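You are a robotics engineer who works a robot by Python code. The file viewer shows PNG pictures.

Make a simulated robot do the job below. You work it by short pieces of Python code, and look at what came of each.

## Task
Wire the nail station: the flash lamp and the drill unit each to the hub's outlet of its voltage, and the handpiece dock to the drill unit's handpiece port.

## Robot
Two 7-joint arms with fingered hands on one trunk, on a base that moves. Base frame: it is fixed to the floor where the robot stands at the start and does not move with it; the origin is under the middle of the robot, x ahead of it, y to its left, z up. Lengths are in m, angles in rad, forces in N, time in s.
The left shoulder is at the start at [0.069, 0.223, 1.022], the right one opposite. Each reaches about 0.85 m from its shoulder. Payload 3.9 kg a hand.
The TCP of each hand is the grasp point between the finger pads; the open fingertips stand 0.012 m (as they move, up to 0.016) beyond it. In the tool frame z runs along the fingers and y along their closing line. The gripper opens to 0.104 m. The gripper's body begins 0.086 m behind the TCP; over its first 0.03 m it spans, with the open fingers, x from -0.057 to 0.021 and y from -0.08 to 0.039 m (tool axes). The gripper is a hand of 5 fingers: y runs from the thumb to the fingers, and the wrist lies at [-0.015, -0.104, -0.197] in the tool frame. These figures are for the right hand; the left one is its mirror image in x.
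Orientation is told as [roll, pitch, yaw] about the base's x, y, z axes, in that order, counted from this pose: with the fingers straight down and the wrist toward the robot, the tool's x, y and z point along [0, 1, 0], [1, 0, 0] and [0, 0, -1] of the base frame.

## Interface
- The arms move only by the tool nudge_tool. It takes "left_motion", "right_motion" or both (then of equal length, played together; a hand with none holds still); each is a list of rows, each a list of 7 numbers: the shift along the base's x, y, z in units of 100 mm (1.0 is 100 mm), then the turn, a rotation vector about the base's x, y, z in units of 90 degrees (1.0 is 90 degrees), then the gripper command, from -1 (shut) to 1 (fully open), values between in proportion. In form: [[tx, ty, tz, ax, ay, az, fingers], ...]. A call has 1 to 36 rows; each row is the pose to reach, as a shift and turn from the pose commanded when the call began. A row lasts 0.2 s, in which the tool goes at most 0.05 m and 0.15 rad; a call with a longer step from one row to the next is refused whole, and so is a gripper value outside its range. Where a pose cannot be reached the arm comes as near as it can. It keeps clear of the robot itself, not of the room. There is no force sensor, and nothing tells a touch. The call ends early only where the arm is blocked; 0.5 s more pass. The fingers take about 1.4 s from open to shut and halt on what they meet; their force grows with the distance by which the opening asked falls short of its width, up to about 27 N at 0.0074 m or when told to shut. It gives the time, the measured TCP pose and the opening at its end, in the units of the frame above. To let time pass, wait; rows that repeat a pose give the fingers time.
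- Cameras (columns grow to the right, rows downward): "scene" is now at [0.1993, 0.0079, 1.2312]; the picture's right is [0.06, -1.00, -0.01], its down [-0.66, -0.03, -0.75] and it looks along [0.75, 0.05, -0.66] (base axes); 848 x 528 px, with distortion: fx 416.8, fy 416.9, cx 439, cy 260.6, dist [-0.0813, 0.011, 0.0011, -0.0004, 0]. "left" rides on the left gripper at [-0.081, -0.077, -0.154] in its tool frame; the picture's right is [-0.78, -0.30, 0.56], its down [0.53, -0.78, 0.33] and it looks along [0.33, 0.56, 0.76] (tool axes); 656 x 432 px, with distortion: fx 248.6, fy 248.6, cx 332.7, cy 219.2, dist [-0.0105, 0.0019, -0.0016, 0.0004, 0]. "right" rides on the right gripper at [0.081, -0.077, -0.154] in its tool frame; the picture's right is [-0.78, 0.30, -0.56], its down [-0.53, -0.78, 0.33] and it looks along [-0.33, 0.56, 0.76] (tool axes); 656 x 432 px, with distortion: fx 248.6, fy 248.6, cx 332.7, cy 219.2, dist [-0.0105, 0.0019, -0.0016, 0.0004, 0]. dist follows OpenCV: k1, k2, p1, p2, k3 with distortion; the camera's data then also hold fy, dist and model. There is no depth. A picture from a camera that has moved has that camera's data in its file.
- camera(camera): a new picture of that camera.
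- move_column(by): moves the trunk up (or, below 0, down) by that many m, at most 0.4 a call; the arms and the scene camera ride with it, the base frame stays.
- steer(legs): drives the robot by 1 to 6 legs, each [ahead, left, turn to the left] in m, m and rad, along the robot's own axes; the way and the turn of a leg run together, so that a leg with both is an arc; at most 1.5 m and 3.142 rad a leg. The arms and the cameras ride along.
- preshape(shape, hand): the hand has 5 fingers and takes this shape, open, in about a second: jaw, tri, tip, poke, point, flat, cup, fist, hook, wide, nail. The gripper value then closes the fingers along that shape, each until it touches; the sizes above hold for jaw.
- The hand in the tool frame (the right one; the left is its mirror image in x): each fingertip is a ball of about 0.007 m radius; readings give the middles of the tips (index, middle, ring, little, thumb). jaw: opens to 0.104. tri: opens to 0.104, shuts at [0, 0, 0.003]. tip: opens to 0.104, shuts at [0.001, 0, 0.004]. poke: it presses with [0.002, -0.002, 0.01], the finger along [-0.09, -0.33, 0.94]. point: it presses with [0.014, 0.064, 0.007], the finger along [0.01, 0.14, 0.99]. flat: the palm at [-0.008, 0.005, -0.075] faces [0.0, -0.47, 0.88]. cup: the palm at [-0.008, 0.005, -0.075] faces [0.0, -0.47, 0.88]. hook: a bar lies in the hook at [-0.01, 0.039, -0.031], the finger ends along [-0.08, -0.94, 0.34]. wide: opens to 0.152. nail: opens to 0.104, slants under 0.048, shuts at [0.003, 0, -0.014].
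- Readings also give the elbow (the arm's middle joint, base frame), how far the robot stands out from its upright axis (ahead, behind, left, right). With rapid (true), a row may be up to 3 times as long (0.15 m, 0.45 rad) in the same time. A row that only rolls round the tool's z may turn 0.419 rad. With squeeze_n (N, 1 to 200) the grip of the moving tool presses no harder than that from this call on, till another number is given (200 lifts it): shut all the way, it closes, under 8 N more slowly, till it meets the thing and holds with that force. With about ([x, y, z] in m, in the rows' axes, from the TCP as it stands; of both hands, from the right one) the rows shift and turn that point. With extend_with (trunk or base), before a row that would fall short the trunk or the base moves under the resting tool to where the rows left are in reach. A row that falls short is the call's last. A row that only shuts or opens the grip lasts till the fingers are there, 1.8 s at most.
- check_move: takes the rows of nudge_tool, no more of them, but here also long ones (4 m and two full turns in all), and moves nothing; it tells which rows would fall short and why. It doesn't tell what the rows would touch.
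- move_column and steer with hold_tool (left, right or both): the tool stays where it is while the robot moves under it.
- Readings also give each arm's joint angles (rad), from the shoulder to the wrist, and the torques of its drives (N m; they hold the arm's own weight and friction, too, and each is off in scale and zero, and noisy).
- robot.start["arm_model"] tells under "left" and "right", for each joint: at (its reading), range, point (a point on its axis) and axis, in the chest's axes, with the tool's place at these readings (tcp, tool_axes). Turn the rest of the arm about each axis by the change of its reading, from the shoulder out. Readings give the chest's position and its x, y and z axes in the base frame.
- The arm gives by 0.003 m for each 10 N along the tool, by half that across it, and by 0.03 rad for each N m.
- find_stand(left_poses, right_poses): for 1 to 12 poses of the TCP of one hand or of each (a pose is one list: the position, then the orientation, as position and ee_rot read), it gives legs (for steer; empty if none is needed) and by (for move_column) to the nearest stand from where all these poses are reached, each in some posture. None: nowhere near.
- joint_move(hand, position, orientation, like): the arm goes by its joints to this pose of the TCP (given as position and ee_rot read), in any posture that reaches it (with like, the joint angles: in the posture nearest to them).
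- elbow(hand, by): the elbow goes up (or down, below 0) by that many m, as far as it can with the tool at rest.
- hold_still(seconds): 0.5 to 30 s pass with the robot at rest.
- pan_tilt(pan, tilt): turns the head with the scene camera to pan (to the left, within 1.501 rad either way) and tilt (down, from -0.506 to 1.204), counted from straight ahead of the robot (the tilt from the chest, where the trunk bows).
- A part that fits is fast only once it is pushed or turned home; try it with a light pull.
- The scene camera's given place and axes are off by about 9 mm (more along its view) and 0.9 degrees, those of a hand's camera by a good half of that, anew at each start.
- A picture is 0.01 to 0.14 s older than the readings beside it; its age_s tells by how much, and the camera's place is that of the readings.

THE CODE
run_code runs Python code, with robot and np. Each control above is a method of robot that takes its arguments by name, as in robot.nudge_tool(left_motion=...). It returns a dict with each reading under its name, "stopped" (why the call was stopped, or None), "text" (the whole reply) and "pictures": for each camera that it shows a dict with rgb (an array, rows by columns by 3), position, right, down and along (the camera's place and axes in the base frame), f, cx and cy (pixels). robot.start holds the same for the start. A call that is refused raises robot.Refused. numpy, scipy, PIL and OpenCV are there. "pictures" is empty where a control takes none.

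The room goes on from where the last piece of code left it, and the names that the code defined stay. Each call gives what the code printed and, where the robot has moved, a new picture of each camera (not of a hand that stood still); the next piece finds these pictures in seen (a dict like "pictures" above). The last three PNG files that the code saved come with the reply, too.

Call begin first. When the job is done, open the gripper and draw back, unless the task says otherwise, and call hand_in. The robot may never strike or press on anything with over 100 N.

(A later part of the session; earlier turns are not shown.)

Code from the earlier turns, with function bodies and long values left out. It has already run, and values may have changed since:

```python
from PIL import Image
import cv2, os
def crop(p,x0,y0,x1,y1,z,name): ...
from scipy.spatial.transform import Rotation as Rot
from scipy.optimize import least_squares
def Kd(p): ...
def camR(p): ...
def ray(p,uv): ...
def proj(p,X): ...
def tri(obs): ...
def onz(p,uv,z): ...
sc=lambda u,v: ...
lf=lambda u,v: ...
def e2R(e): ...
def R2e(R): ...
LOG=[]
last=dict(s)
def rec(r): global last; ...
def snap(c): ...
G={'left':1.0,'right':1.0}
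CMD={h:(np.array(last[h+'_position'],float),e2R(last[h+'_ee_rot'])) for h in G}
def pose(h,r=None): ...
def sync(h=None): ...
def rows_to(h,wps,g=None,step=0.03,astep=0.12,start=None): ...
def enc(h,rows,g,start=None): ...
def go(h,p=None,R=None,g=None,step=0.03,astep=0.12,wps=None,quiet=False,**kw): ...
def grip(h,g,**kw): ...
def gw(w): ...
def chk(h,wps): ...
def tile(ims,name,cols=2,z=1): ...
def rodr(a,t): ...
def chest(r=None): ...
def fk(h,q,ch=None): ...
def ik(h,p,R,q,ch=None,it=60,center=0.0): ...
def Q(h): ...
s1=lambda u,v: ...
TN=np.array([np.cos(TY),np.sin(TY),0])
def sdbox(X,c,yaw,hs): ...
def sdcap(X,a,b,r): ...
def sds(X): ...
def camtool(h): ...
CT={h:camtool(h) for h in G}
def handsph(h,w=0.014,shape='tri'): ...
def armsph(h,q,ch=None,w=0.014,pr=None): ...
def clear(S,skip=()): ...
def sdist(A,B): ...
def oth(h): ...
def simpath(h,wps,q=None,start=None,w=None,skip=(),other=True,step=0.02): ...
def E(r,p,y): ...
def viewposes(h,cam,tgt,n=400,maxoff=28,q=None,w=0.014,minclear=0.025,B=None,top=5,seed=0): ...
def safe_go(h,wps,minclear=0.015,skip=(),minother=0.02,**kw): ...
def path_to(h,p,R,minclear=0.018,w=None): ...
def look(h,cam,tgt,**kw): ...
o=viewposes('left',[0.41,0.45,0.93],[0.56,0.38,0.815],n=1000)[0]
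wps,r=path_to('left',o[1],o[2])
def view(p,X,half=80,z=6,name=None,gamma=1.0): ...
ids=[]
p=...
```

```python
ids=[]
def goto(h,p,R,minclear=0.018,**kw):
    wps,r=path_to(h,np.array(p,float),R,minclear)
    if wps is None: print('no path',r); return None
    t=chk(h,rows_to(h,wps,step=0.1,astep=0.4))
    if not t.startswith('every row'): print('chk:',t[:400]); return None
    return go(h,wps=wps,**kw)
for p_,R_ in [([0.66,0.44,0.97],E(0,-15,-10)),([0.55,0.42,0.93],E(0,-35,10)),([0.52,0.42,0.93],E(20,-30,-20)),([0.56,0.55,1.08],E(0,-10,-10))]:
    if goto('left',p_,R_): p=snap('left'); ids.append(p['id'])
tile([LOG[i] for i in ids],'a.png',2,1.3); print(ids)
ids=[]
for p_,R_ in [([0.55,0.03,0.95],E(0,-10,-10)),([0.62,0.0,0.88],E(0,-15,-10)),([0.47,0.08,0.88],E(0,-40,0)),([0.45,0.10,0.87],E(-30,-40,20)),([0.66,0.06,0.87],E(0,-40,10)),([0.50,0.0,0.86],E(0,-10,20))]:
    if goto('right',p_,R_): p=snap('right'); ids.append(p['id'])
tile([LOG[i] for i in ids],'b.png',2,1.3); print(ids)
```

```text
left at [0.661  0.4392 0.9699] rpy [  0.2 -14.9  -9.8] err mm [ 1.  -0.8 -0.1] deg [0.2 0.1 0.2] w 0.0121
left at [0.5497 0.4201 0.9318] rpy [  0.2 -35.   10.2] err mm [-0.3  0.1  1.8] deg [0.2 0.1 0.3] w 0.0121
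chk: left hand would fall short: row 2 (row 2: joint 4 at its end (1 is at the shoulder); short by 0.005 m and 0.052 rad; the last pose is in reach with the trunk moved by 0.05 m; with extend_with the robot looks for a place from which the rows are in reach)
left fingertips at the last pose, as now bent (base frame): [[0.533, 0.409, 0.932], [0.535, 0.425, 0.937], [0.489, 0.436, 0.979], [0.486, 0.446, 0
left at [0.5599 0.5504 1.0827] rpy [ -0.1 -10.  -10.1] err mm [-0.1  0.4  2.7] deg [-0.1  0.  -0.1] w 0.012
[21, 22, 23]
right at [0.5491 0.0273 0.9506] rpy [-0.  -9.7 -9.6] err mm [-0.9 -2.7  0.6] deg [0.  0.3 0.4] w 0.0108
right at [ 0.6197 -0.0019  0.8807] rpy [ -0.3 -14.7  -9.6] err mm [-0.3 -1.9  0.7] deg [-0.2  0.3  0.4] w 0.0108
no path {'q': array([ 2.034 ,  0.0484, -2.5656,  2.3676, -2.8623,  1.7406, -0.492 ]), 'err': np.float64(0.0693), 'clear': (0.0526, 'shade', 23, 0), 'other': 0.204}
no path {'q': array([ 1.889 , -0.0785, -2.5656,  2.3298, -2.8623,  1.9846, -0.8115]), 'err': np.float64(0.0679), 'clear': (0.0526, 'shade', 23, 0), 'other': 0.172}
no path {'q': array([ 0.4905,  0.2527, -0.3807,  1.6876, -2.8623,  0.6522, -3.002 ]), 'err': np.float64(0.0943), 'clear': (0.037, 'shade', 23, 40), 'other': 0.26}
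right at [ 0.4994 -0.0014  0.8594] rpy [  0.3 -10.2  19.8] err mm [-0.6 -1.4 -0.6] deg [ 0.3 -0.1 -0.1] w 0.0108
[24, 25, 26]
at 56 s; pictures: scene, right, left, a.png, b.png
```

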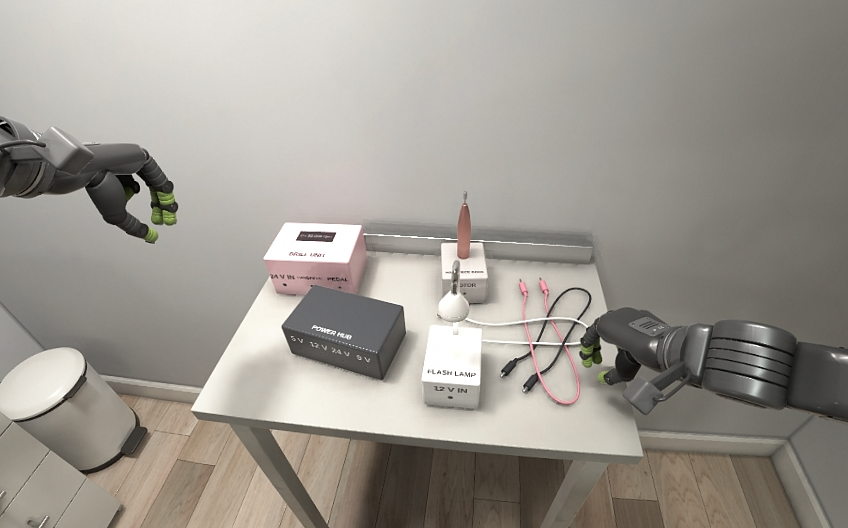

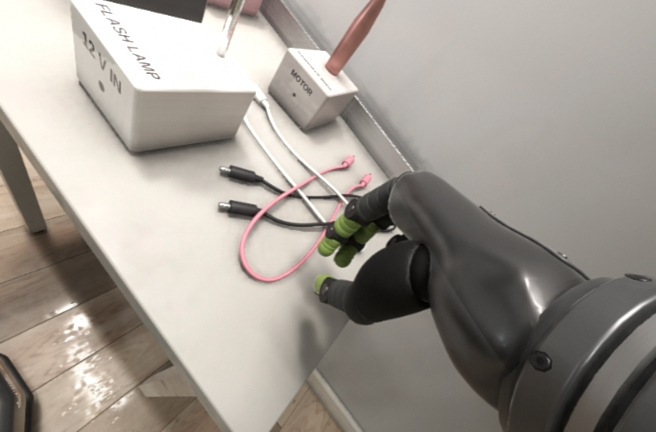

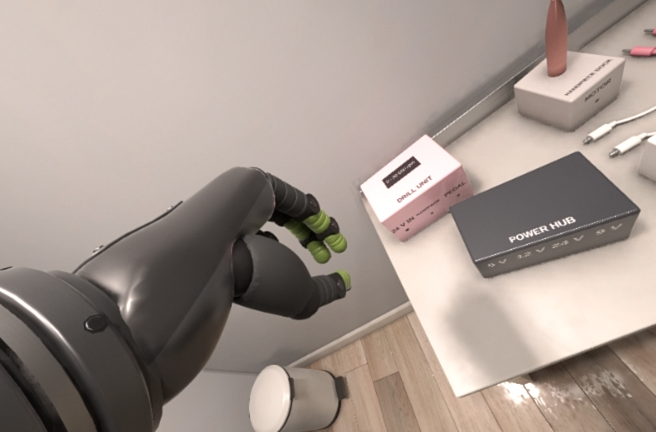

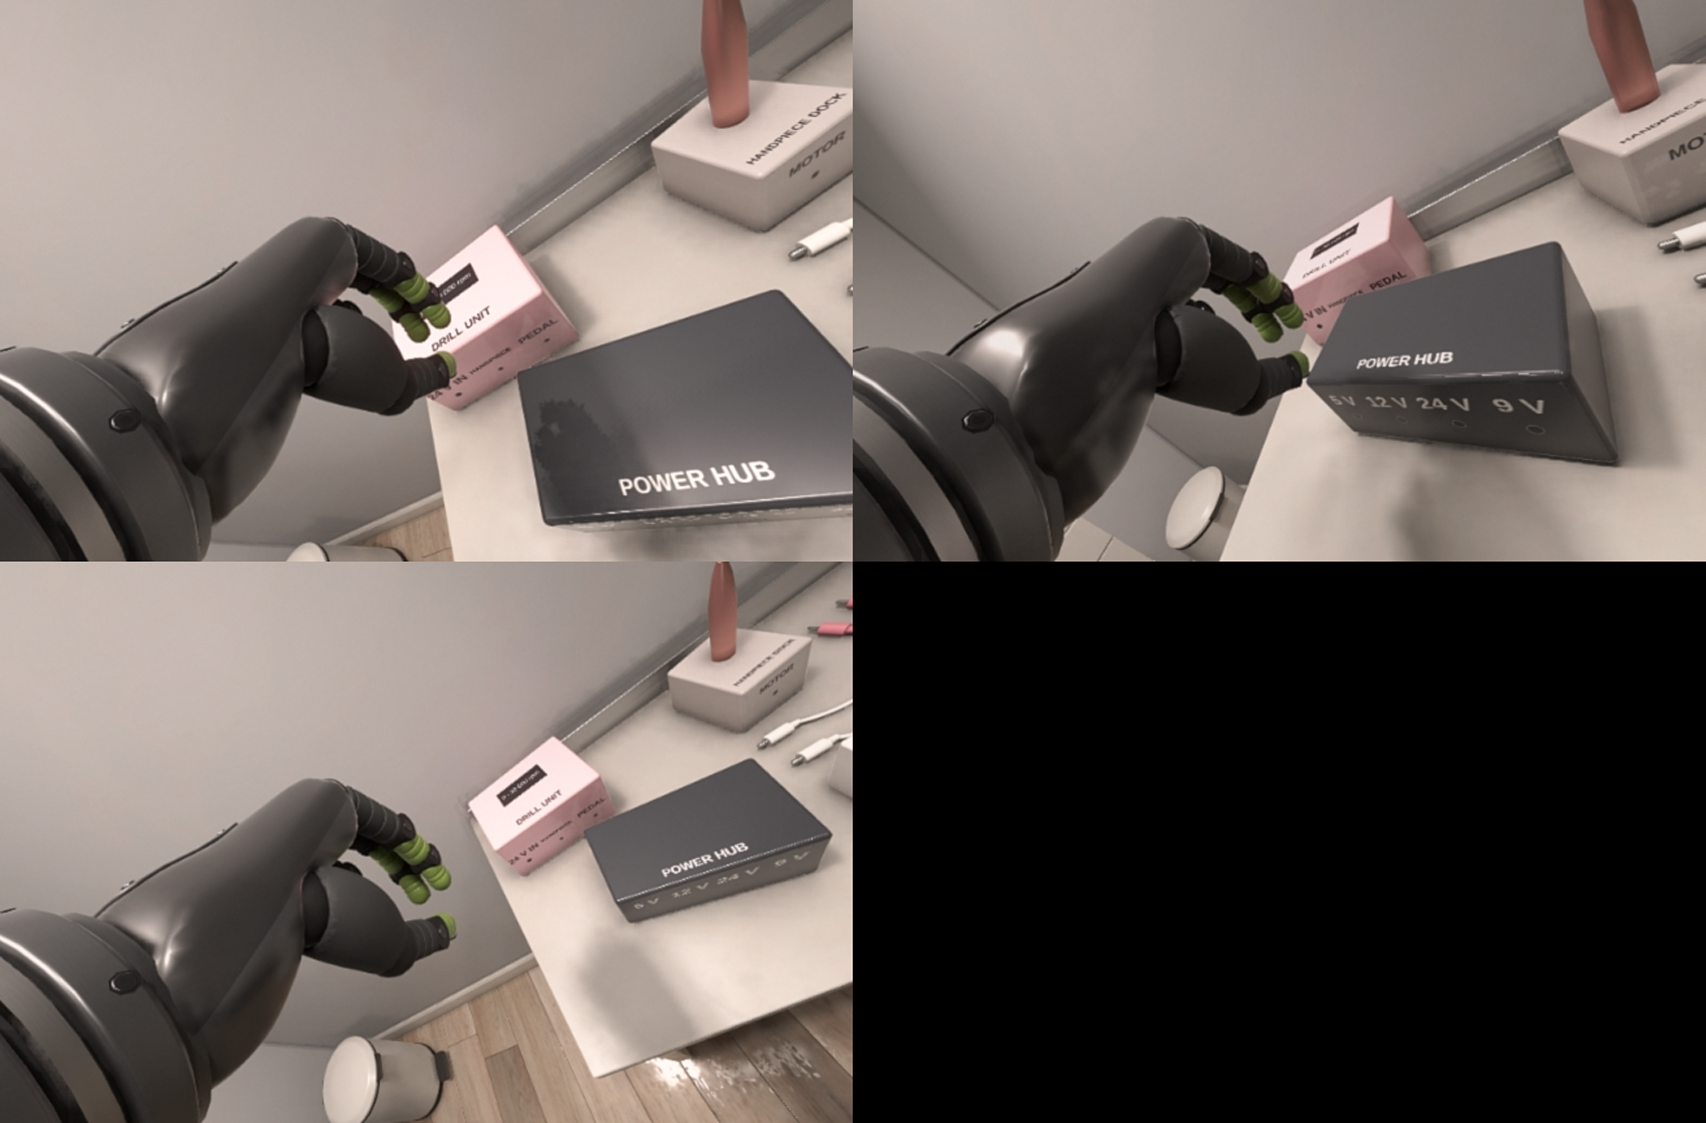

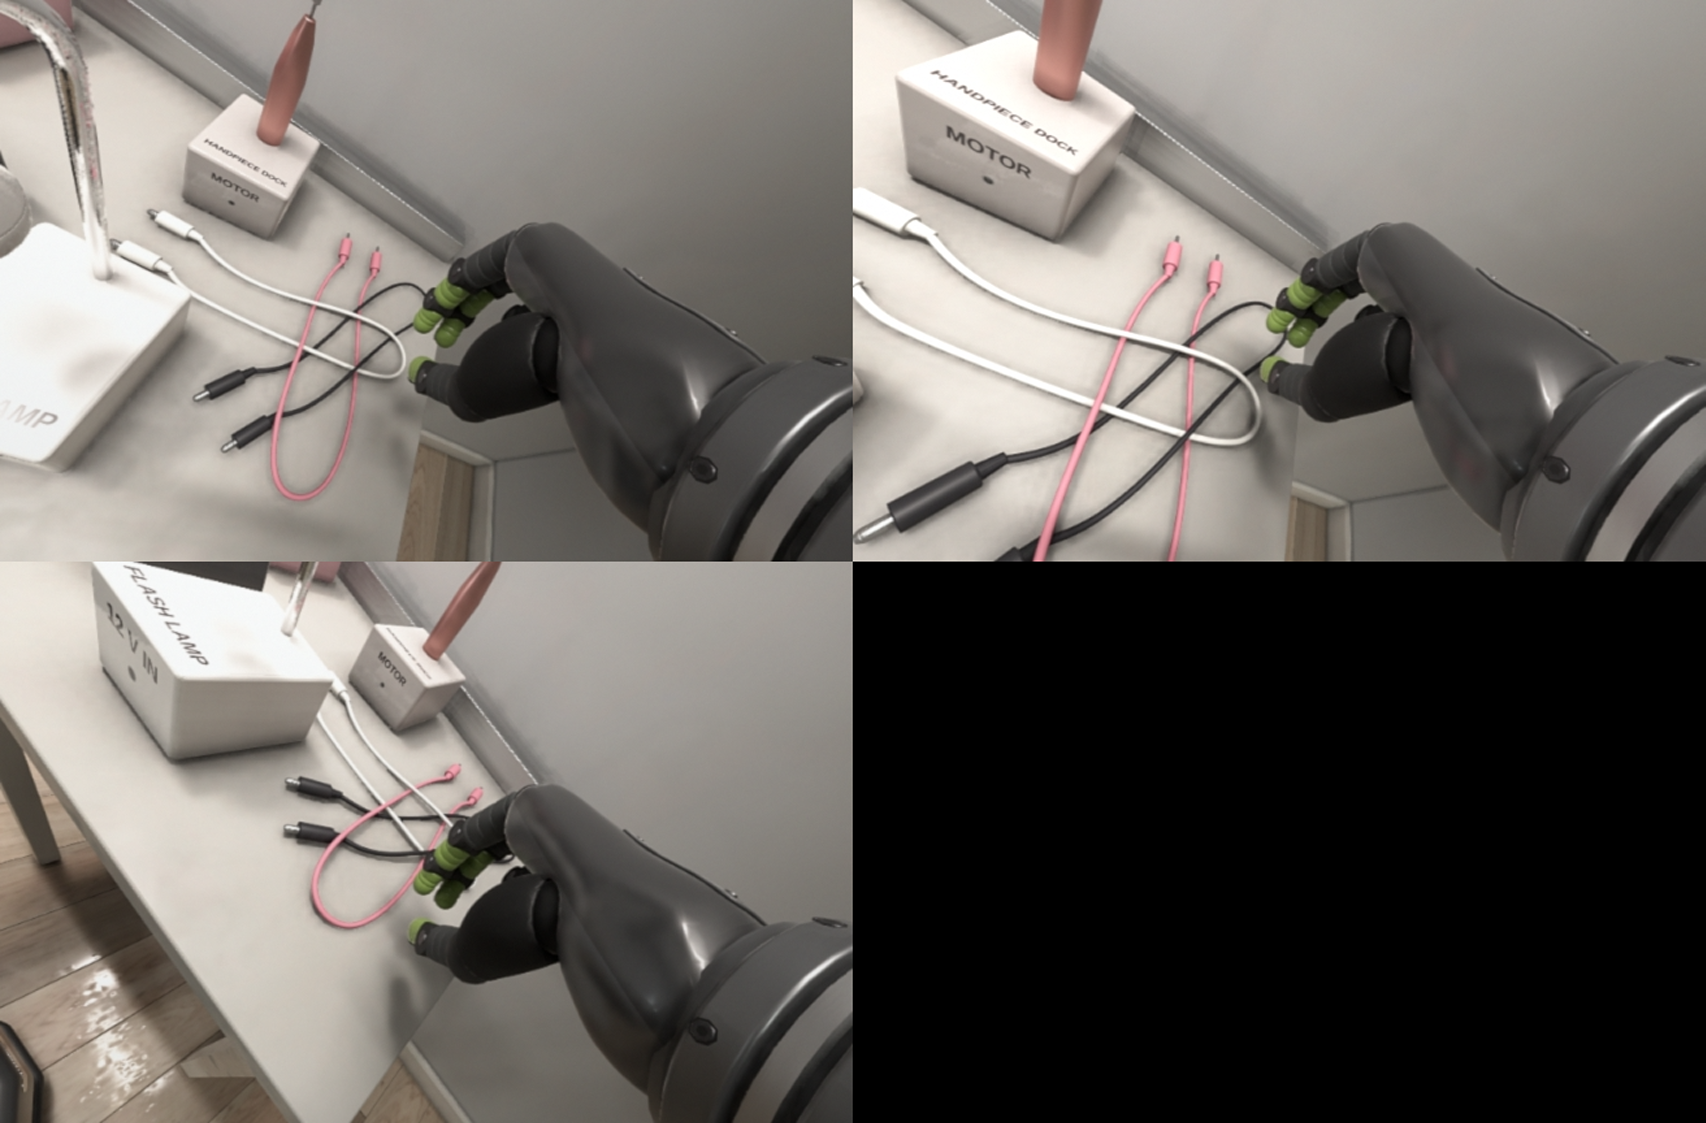

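```python
crop(LOG[25],0,120,380,432,4,'a.png')
for p in LOG:
    h=p['cam']
    if h=='scene': continue
    x,R=pose(h,p['rd']); xf,Rf,_,_=fk(h,np.array(p['rd'][h+'_joint angles']),chest(p['rd']))
    print(p['id'],h,(R.T@(p['position']-x)*1e3).round(1),np.degrees(Rot.from_matrix(CT[h][1].T@R.T@camR(p)).as_rotvec()).round(2),'| fk',(Rf.T@(p['position']-xf)*1e3).round(1),np.degrees(Rot.from_matrix(CT[h][1].T@Rf.T@camR(p)).as_rotvec()).round(2))
```

```text
1 right [  83.   -78.  -151.4] [-0. -0.  0.] | fk [  82.   -75.  -151.1] [-0.23  0.01 -0.1 ]
2 left [ -81.5  -77.3 -153.7] [-0.  0. -0.] | fk [ -79.8  -75.1 -152.3] [-0.05  0.08 -0.08]
8 left [ -79.4  -76.7 -155. ] [-0.07  0.02  0.06] | fk [ -80.4  -74.  -153.3] [-0.08  0.07 -0.01]
10 left [ -79.4  -76.7 -155. ] [-0.07  0.02  0.06] | fk [ -80.4  -74.  -153.3] [-0.08  0.07 -0.01]
12 left [ -79.4  -76.7 -155. ] [-0.07  0.02  0.06] | fk [ -80.4  -74.1 -153.3] [-0.08  0.07 -0.01]
14 left [ -82.2  -76.5 -155.3] [-0.11 -0.03 -0.02] | fk [ -80.5  -75.1 -153.1] [-0.08  0.21 -0.05]
15 right [  81.2  -77.5 -153. ] [0.02 0.03 0.14] | fk [  83.6  -76.  -152.7] [-0.08 -0.01  0.08]
16 left [ -80.7  -77.8 -154.2] [-0.09  0.09  0.01] | fk [ -80.6  -78.4 -151.9] [-0.07  0.12 -0.01]
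17 left [ -82.2  -76.7 -153.8] [ 0.06  0.09 -0.05] | fk [ -82.7  -75.2 -152.6] [ 0.08 -0.05 -0.18]
18 left [ -82.1  -75.9 -154.4] [-0.01 -0.    0.02] | fk [ -83.3  -74.6 -153.5] [ 0.04 -0.05 -0.12]
19 left [ -82.6  -77.  -154.4] [-0.02  0.06 -0.16] | fk [ -83.4  -76.1 -151.7] [ 0.25  0.17 -0.04]
20 left [ -81.9  -78.8 -154.3] [ 0.   -0.06 -0.05] | fk [ -82.8  -77.9 -151.6] [ 0.06 -0.03 -0.1 ]
21 left [ -82.   -78.5 -154.9] [-0.01  0.03  0.03] | fk [ -80.8  -78.3 -153.5] [-0.11  0.1   0.04]
22 left [ -81.2  -77.6 -153.7] [-0.01  0.17 -0.05] | fk [ -80.5  -78.2 -151.5] [-0.17  0.16  0.05]
23 left [ -80.8  -77.2 -153.6] [-0.03 -0.06  0.02] | fk [ -80.8  -74.8 -152.9] [-0.08  0.09 -0.02]
24 right [  83.4  -78.3 -152.4] [-0.2   0.25  0.15] | fk [  83.2  -76.1 -151.4] [-0.23  0.17  0.08]
25 right [  81.3  -79.6 -154.1] [0.11 0.08 0.01] | fk [  83.1  -77.5 -153.4] [-0.11 -0.04 -0.14]
26 right [  81.9  -77.6 -156.2] [-0.09  0.05  0.02] | fk [  82.4  -74.6 -155.2] [-0.25  0.02  0.04]
at 56 s; pictures: a.png
```

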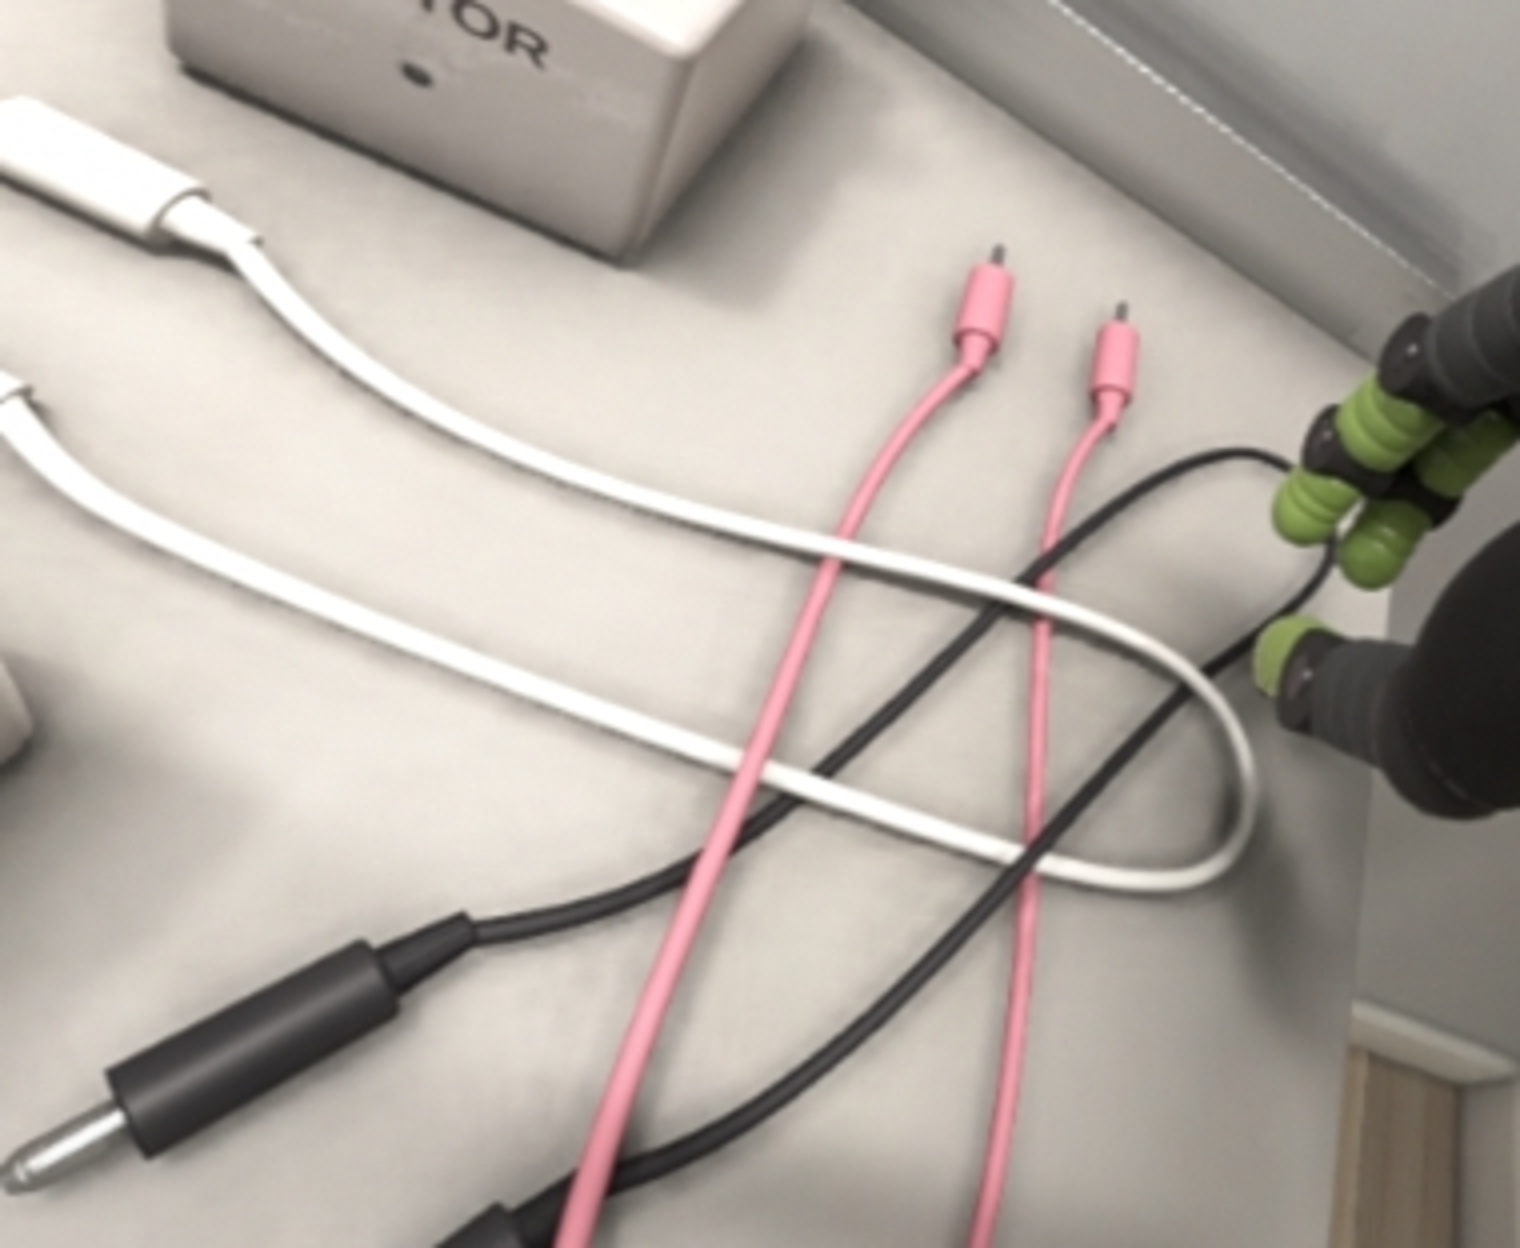

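```python
def snap(c):
    r=robot.camera(camera=c); p=r['pictures'][c]; p['cam']=c; p['rd']={k:v for k,v in last.items() if k not in('pictures','text','arm_model')}; p['cmd']={h:(CMD[h][0].copy(),CMD[h][1].copy()) for h in G}; p['id']=len(LOG); LOG.append(p); return p
def look(h,cam,tgt,**kw):
    B=armsph(oth(h),Q(oth(h)))
    for o in viewposes(h,cam,tgt,B=B,n=1500,top=10,**kw):
        wps,r=path_to(h,o[1],o[2])
        if wps:
            t=chk(h,rows_to(h,wps,step=0.1,astep=0.4))
            if not t.startswith('every row'): print('chk:',t[:120]); continue
            go(h,wps=wps); return snap(h)
    print('no view'); return None
ids=[]
for cam,tgt in [([0.38,0.08,0.92],[0.484,0.206,0.82]),([0.36,0.18,0.95],[0.484,0.206,0.82]),([0.42,0.05,0.96],[0.52,0.1,0.795]),([0.60,0.04,0.93],[0.686,0.167,0.815]),([0.63,0.06,0.97],[0.72,0.04,0.795]),([0.62,0.08,0.99],[0.64,0.2,0.795])]:
    p=look('right',cam,tgt,maxoff=32)
    if p: ids.append(p['id']); print(p['id'],Q('right'))
tile([LOG[i] for i in ids],'a.png',2,1.2)
```

```text
right at [0.5473 0.09   0.8331] rpy [-22.5 -13.8  56.7] err mm [-0.8 -0.9 -0.2] deg [-0.1 -0.   0.1] w 0.0108
27 [ 1.553  0.778 -1.923  1.932 -2.705  0.464 -2.482]
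right at [0.4813 0.08   0.8461] rpy [-24.3   1.   21.4] err mm [-0.4  0.6  0.8] deg [ 0.   0.2 -0. ] w 0.0108
28 [ 1.574  0.571 -1.836  2.142 -2.543  1.417 -2.063]
right at [ 0.5702 -0.0051  0.854 ] rpy [-23.   -1.2  39.5] err mm [ 1.8 -1.7 -1.1] deg [-0.   0.1 -0.1] w 0.0108
29 [ 1.665  0.813 -1.888  1.868 -2.339  0.77  -2.663]
right at [0.6848 0.2056 0.9056] rpy [-54.    0.5 128.1] err mm [-1.8 -1.5 -2.5] deg [-0.2 -0.  -0. ] w 0.0108
30 [ 1.772  0.126 -2.356  0.869 -2.775 -0.904 -2.96 ]
right at [ 0.7016 -0.0649  0.8488] rpy [-20.5   7.6   4.8] err mm [-1.5  0.8  0.2] deg [0.2 0.2 0.2] w 0.0108
31 [ 1.766  0.309 -2.168  0.986 -1.742  0.841 -2.625]
no view
at 70 s; pictures: scene, right, a.png
```

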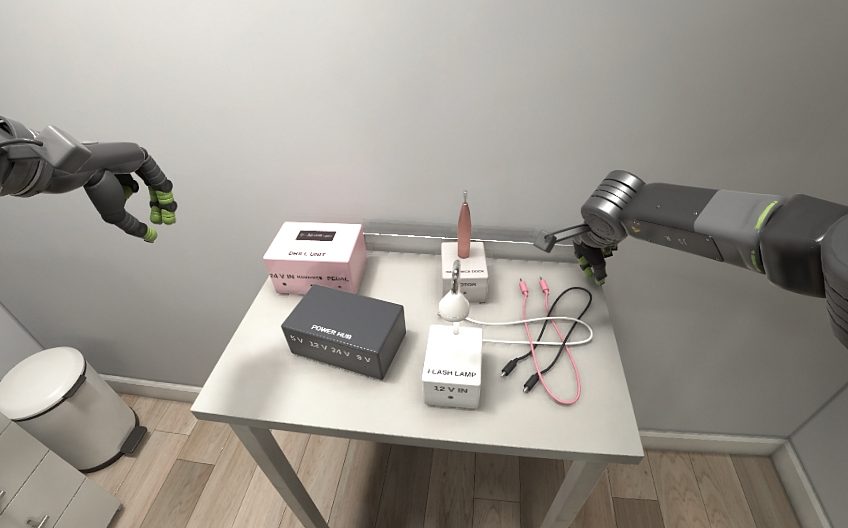

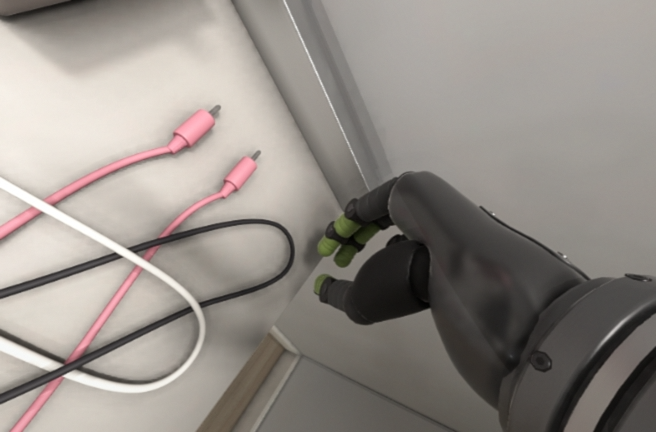

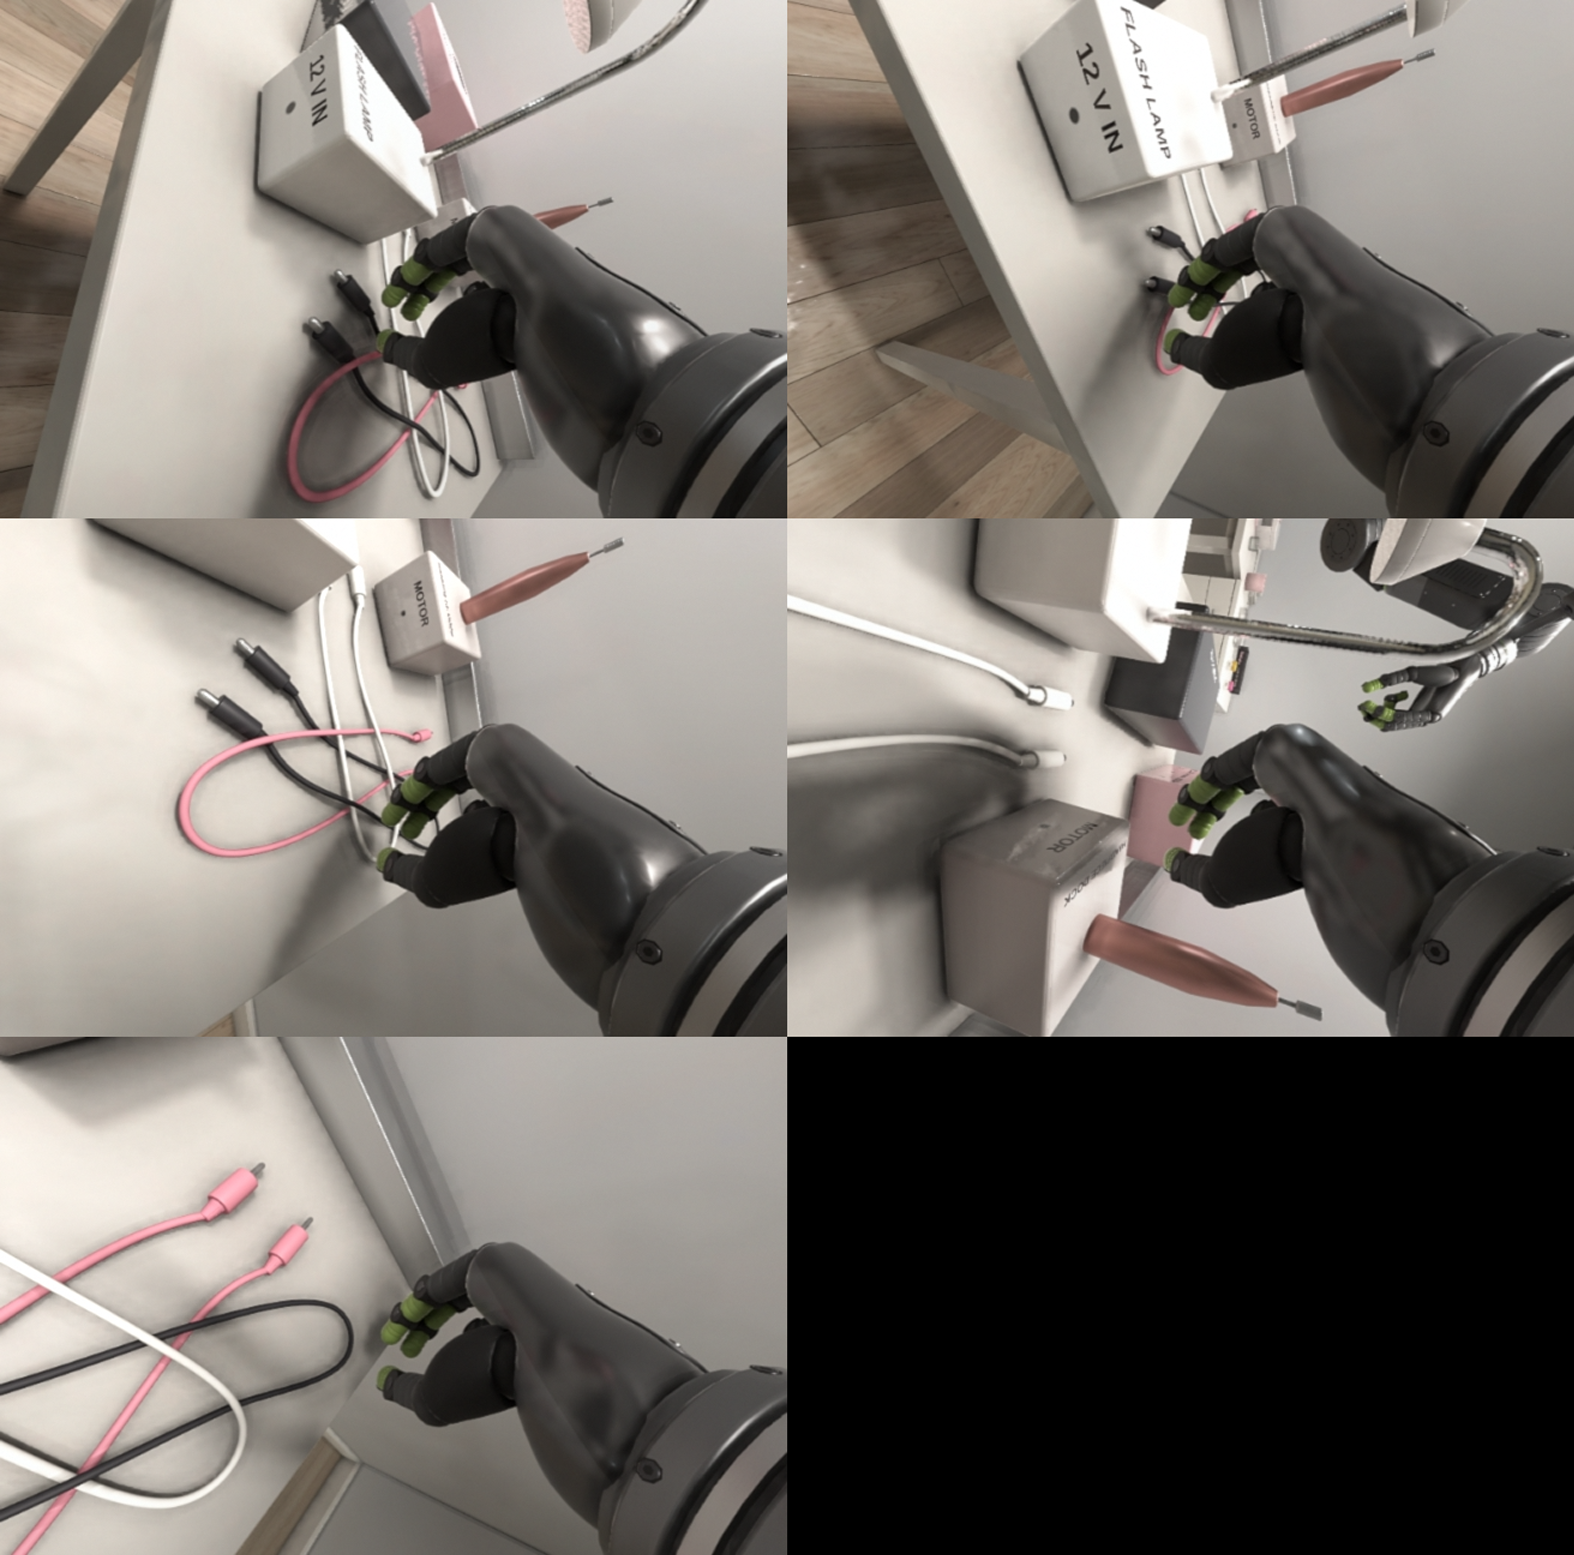

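```python
e17=lambda u,v:(u/1.3,v/1.3)
e16=lambda u,v:(337+u/5-0.4,68+v/5-0.4)
e22=lambda u,v:((u-853)/1.3,v/1.3)
for n,a,b,c in [('5',(611,1040),(467,122),None),('12',(565,763),(408,136),(1401,418)),('24',(519,491),(361,148),(1459,424)),('9',(472,222),(322,157),(1535,429))]:
    print(n,*tri([(LOG[16],e16(*a)),(LOG[17],e17(*b))]+([(LOG[22],e22(*c))] if c else [])))
from scipy.ndimage import map_coordinates, gaussian_filter
COR={c:np.zeros(6) for c in ['left','right','scene']}
def cal(p,extra=None,cor=None):
    c=(COR if cor is None else cor)[p['cam']].copy()
    ex=p.get('adj') if extra is None else extra
    if ex is not None: c=c+ex
    R=camR(p); q=dict(p); q['position']=np.array(p['position'])+R@c[:3]; R=R@Rot.from_rotvec(c[3:]).as_matrix()
    q['right'],q['down'],q['along']=R.T; return q
def gray(p):
    if 'g' not in p: p['g']=p['rgb'].astype(float).mean(2)
    return p['g']
def rectify(p,O,a,b,ha,hb,res=0.00025,color=False):
    u=np.arange(-round(ha/res),round(ha/res)+1)*res; v=np.arange(-round(hb/res),round(hb/res)+1)*res
    U,V=np.meshgrid(u,v); X=O+U[...,None]*a+V[...,None]*b
    uv=fproj(p,X.reshape(-1,3)).reshape(*U.shape,2).astype(np.float32)
    return cv2.remap(p['rgb'] if color else gray(p).astype(np.float32),uv[...,0],uv[...,1],cv2.INTER_CUBIC,borderValue=0)
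def fproj(p,X,R=None):
    c=(np.atleast_2d(X)-p['position'])@(np.array([p['right'],p['down'],p['along']]).T if R is None else R)
    z=np.where(c[:,2]>1e-3,c[:,2],np.nan); x=c[:,0]/z;y=c[:,1]/z;r2=x*x+y*y;k1,k2,p1,p2,k3=p['dist']
    f=1+k1*r2+k2*r2*r2
    return np.nan_to_num(np.c_[(x*f+2*p1*x*y+p2*(r2+2*x*x))*p['f']+p['cx'],(y*f+p1*(r2+2*y*y)+2*p2*x*y)*p['fy']+p['cy']],nan=-999)
```

```text
5 [0.5734 0.4391 0.8286] [array([1.8, 0.1]), array([0. , 1.8])]
12 [0.5627 0.4023 0.8284] [array([ 0.1, -0. ]), array([1.6, 2.7]), array([1. , 2.5])]
24 [0.5495 0.3662 0.8283] [array([ 0.5, -0. ]), array([0.8, 1.5]), array([0.6, 1.4])]
9 [0.5365 0.3301 0.8285] [array([0.7, 0.4]), array([0.6, 1.5]), array([1.2, 1.7])]
at 70 s; pictures: none, as the robot has not moved
```

```python
# rough manual picks (picture px)
def t13(u,v,k): return ((u-853*(k%2))/1.3,(v-561.6*(k//2))/1.3)
def t12(u,v,k): return ((u-787.2*(k%2))/1.2,(v-518.4*(k//2))/1.2)
MAN={16:{'h5':e16(611,1040),'h12':e16(565,763),'h24':e16(519,491),'h9':e16(472,222),'dock':e16(85,210),'d24':(412,351)},
17:{'h5':t13(467,122,0),'h12':t13(408,136,0),'h24':t13(361,148,0),'h9':t13(322,157,0),'d24':t13(690,190,0),'dhp':t13(604,204,0)},
18:{'d24':t13(1359,72,1),'dhp':t13(1276,131,1),'dped':t13(1215,174,1)},
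19:{'d24':t13(592,776,2),'dhp':t13(528,723,2),'dped':t13(456,664,2)},
20:{'d24':t13(1690,968,3),'dhp':t13(1596,909,3),'dped':t13(1509,855,3),'dock':t13(1203,666,3)},
21:{'dhp':t13(500,369,0),'dped':t13(547,340,0),'dock':t13(815,175,0)},
22:{'h12':t13(1401,418,1),'h24':t13(1459,424,1),'h9':t13(1535,429,1),'d24':t13(1319,326,1)},
23:{'d24':t13(529,860,2),'dhp':t13(561,838,2),'dped':t13(596,815,2),'dock':t13(775,692,2)},
24:{'dock':t13(231,203,0)},25:{'dock':t13(988,180,1)},26:{'dock':t13(382,685,2),'lamp':t13(131,675,2)},
27:{'lamp':t12(290,107,0)},28:{'lamp':t12(1075,115,1),'dock':t12(1235,126,1)},29:{'dock':t12(403,613,2)},30:{'dock':t12(1046,826,3)},
13:{'lamp':s1(842,870),'dock':s1(899,453),'d24':s1(179,417),'dped':s1(400,429)}}
PORT={'h5':[0.5734,0.4391,0.824],'h12':[0.5627,0.4023,0.824],'h24':[0.5495,0.3662,0.824],'h9':[0.5365,0.3301,0.824],'lamp':[0.484,0.206,0.819],'dock':[0.6865,0.167,0.816],'d24':[0.7317,0.4948,0.812],'dhp':[0.724,0.442,0.812],'dped':[0.7164,0.39,0.812]}
PORT={k:np.array(v) for k,v in PORT.items()}
YAW={'hub':-0.33,'lamp':-0.16,'dock':-0.06,'drill':-0.137}
DEV=lambda k:'hub' if k[0]=='h' else 'drill' if k in('d24','dhp','dped') else k
def nvec(d): y=YAW[d]; return np.array([np.cos(y),np.sin(y),0]),np.array([-np.sin(y),np.cos(y),0])
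EZ=np.array([0,0,1.])
RAD={'h':0.0034,'lamp':0.0032,'d24':0.0032,'dock':0.0021,'dhp':0.0021,'dped':0.0021}
def findport(p,k,uv0,show=None):
    pc=cal(p); n,l=nvec(DEV(k)); o,v=ray(pc,uv0); O=o+v*((PORT[k]-o)@n)/(v@n)
    res=0.0002; im=rectify(pc,O,-l,-EZ,0.010,0.010,res)
    yy,xx=np.mgrid[-25:26,-25:26]*res; rr=np.hypot(xx,yy)
    if k[0]=='h': T=np.exp(-((rr-RAD['h'])/0.0007)**2)
    else: T=1/(1+np.exp(-(rr-RAD[k])/0.0004))
    m=cv2.matchTemplate(im,T.astype(np.float32),cv2.TM_CCOEFF_NORMED)
    j,i=np.unravel_index(m[1:-1,1:-1].argmax(),m[1:-1,1:-1].shape); j+=1;i+=1
    di=0.5*(m[j,i-1]-m[j,i+1])/(m[j,i-1]-2*m[j,i]+m[j,i+1]); dj=0.5*(m[j-1,i]-m[j+1,i])/(m[j-1,i]-2*m[j,i]+m[j+1,i])
    X=O-l*(i+di-25)*res-EZ*(j+dj-25)*res
    if show is not None:
        s_=cv2.cvtColor(cv2.normalize(im,None,0,255,cv2.NORM_MINMAX).astype(np.uint8),cv2.COLOR_GRAY2RGB); cv2.drawMarker(s_,(int(i+25),int(j+25)),(255,0,0),0,6); cv2.putText(s_,f"{p['id']} {k}",(2,12),0,0.4,(0,255,0)); show.append(s_)
    return fproj(pc,X)[0],float(m[j,i])
OBS=[];sh=[]
for i,d in MAN.items():
    for k,uv in d.items():
        u,c=findport(LOG[i],k,uv,sh); OBS.append((i,k,u))
tile(sh,'a.png',10,1.5)
```

```text
at 70 s; pictures: a.png
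```

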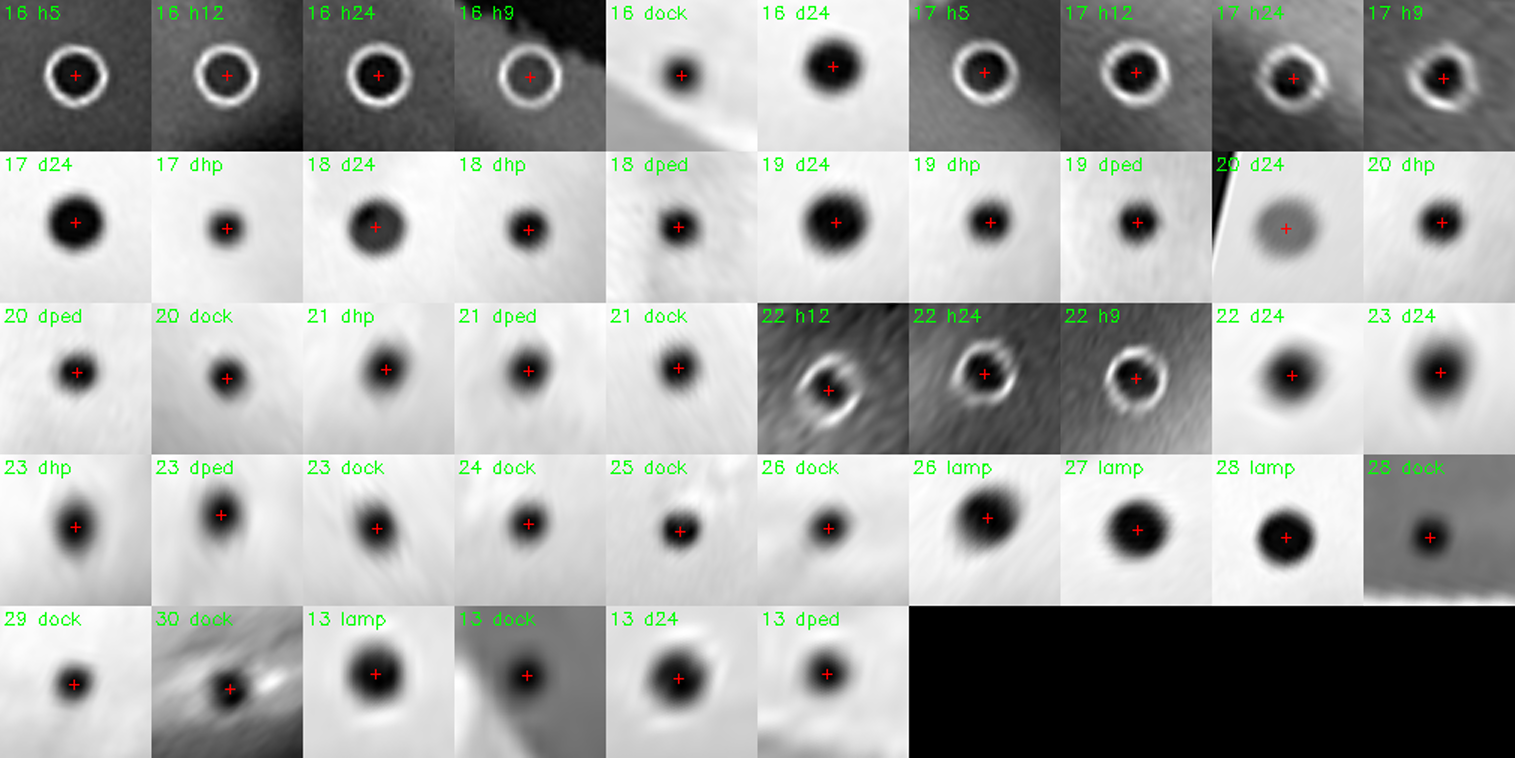

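```python
def BA(OBS,PTS,sp=0.0005,sa=0.0015,spx=0.25,verbose=True):
    names=sorted({k for _,k,_ in OBS}); pics=sorted({i for i,_,_ in OBS}); cams=['left','right','scene']
    ni={k:j for j,k in enumerate(names)}; by={i:[(ni[k],u) for j,k,u in OBS if j==i] for i in pics}
    by={i:(np.array([a for a,b in v]),np.array([b for a,b in v])) for i,v in by.items()}
    R0s={i:camR(LOG[i]) for i in pics}
    x0=np.r_[np.concatenate([COR[c] for c in cams]),np.concatenate([PTS[k] for k in names]),np.zeros(6*len(pics))]; N=len(names)
    def res(x,det=False):
        cor=x[:18].reshape(3,6); X=x[18:18+3*N].reshape(-1,3); ad=x[18+3*N:].reshape(-1,6); o=[];D={}
        for j,i in enumerate(pics):
            p=LOG[i]; c=cor[cams.index(p['cam'])]+ad[j]; R=R0s[i]
            q={**p,'position':p['position']+R@c[:3]}
            e=fproj(q,X[by[i][0]],R@Rot.from_rotvec(c[3:]).as_matrix())-by[i][1]; D[i]=e; o.append(e.ravel()/spx)
        if det: return D
        o.append((cor/np.array([.008]*3+[.015]*3)).ravel()); o.append((ad/np.array([sp]*3+[sa]*3)).ravel())
        return np.concatenate(o)
    r=least_squares(res,x0,loss='soft_l1',f_scale=2,x_scale=1e-3)
    x=r.x; D=res(x,True); cov=np.linalg.inv(r.jac.T@r.jac); sd=np.sqrt(np.diag(cov))
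    if verbose:
        for j,c in enumerate(cams): print(c,(x[6*j:6*j+3]*1e3).round(2),np.degrees(x[6*j+3:6*j+6]).round(2),'sd',(sd[6*j:6*j+3]*1e3).round(2),np.degrees(sd[6*j+3:6*j+6]).round(2))
        print('rms px',np.sqrt(np.mean(np.concatenate(list(D.values()))**2)),'cost',r.cost)
    ad=x[18+3*N:].reshape(-1,6)
    return dict(cor={c:x[6*j:6*j+6] for j,c in enumerate(cams)},pts={k:x[18+3*j:21+3*j] for k,j in ni.items()},adj={i:ad[j] for j,i in enumerate(pics)},D=D,sd={k:sd[18+3*j:21+3*j] for k,j in ni.items()})
for sp,sa in [(1e-5,1e-5),(0.0005,0.001)]:
    B=BA(OBS,PORT,sp,sa)
    for k,v in B['pts'].items(): print('  ',k,v,(B['sd'][k]*1e3).round(1))
    print({i:np.abs(e).max().round(2) for i,e in B['D'].items()})
```

```text
left [0.51 0.72 4.21] [-0.12  0.01  0.34] sd [0.22 0.26 0.27] [0.06 0.05 0.04]
right [ 5.61 -1.79 -2.14] [ 0.19 -0.7   0.12] sd [0.99 0.59 0.49] [0.12 0.16 0.11]
scene [ 7.16  5.24 -4.51] [ 1.09 -1.08 -0.49] sd [2.68 4.2  2.08] [0.33 0.22 0.13]
rms px 0.5347305787189592 cost 117.10202209393799
   d24 [0.7208 0.4987 0.8291] [0.2 0.2 0.2]
   dhp [0.7155 0.4473 0.8288] [0.2 0.1 0.2]
   dock [0.6837 0.175  0.8312] [0.2 0.2 0.4]
   dped [0.7107 0.3959 0.8279] [0.2 0.1 0.3]
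   h12 [0.5628 0.4034 0.8304] [0.3 0.2 0.3]
   h24 [0.5502 0.3681 0.8302] [0.2 0.2 0.3]
   h5 [0.5745 0.439  0.831 ] [0.3 0.2 0.3]
   h9 [0.5376 0.3326 0.8299] [0.2 0.2 0.3]
   lamp [0.4798 0.2089 0.8337] [0.2 0.3 0.7]
{13: np.float64(0.27), 16: np.float64(1.24), 17: np.float64(2.5), 18: np.float64(0.39), 19: np.float64(0.25), 20: np.float64(0.96), 21: np.float64(1.71), 22: np.float64(0.37), 23: np.float64(0.49), 24: np.float64(1.29), 25: np.float64(0.28), 26: np.float64(1.25), 27: np.float64(1.01), 28: np.float64(0.74), 29: np.float64(0.5), 30: np.float64(0.27)}
left [1.68 1.5  2.08] [-0.03 -0.3   0.38] sd [0.53 0.59 0.77] [0.13 0.09 0.12]
right [ 1.47 -1.63 -0.94] [ 0.05 -0.17  0.28] sd [1.62 1.39 1.13] [0.27 0.26 0.22]
scene [ 5.15  1.15 -9.89] [ 0.74 -0.86 -0.33] sd [3.57 4.95 2.38] [0.39 0.28 0.19]
rms px 0.07183197805424366 cost 19.998116283728464
   d24 [0.7203 0.4993 0.8296] [0.6 0.4 0.5]
   dhp [0.7147 0.4478 0.8295] [0.5 0.3 0.5]
   dock [0.6836 0.1737 0.8298] [0.5 0.5 0.7]
   dped [0.7093 0.3963 0.8291] [0.5 0.3 0.5]
   h12 [0.5628 0.4037 0.8294] [0.6 0.4 0.6]
   h24 [0.5498 0.3681 0.8293] [0.6 0.5 0.7]
   h5 [0.5757 0.4394 0.8295] [0.7 0.4 0.7]
   h9 [0.5368 0.3324 0.8291] [0.6 0.6 0.7]
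   lamp [0.4798 0.2091 0.831 ] [0.6 0.8 1.1]
{13: np.float64(0.11), 16: np.float64(0.17), 17: np.float64(0.16), 18: np.float64(0.09), 19: np.float64(0.08), 20: np.float64(0.06), 21: np.float64(0.11), 22: np.float64(0.14), 23: np.float64(0.11), 24: np.float64(0.11), 25: np.float64(0.07), 26: np.float64(0.29), 27: np.float64(0.06), 28: np.float64(0.13), 29: np.float64(0.13), 30: np.float64(0.05)}
at 70 s; pictures: none, as the robot has not moved
```

```python
def applyBA(B):
    COR.update(B['cor'])
    for i,a in B['adj'].items(): LOG[i]['adj']=a
B=BA(OBS,PORT,0.0007,0.0015,spx=0.15); applyBA(B); PORT.update(B['pts'])
yw=lambda a,b:np.arctan2(-(a-b)[0],(a-b)[1])
YAW['hub']=yw(PORT['h5'],PORT['h9']); YAW['drill']=yw(PORT['d24'],PORT['dped']); print(YAW)
FO={'hub':(PORT['h12']+PORT['h24'])/2,'drill':PORT['dhp'],'lamp':PORT['lamp'],'dock':PORT['dock']}
ims=[]
for d,ii in [('hub',[16,17,22]),('drill',[17,18,19]),('lamp',[26,27,28]),('dock',[25,29,20])]:
    n,l=nvec(d)
    for i in ii: ims.append(rectify(cal(LOG[i]),FO[d]+EZ*0.01,-l,-EZ,0.09,0.05,0.000333,True))
tile(ims,'a.png',3)
```

```text
left [1.72 1.53 1.76] [-0.04 -0.32  0.39] sd [0.57 0.59 0.9 ] [0.12 0.08 0.14]
right [ 0.76 -1.79 -0.73] [-0.01 -0.07  0.3 ] sd [1.67 1.67 1.37] [0.32 0.28 0.27]
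scene [  5.38   1.15 -10.44] [ 0.73 -0.87 -0.29] sd [3.53 5.06 2.26] [0.4  0.28 0.19]
rms px 0.032679126572783115 cost 14.369308384111545
{'hub': np.float64(-0.34990478626809157), 'lamp': -0.16, 'dock': -0.06, 'drill': np.float64(-0.10743645778478284)}
at 70 s; pictures: a.png
```

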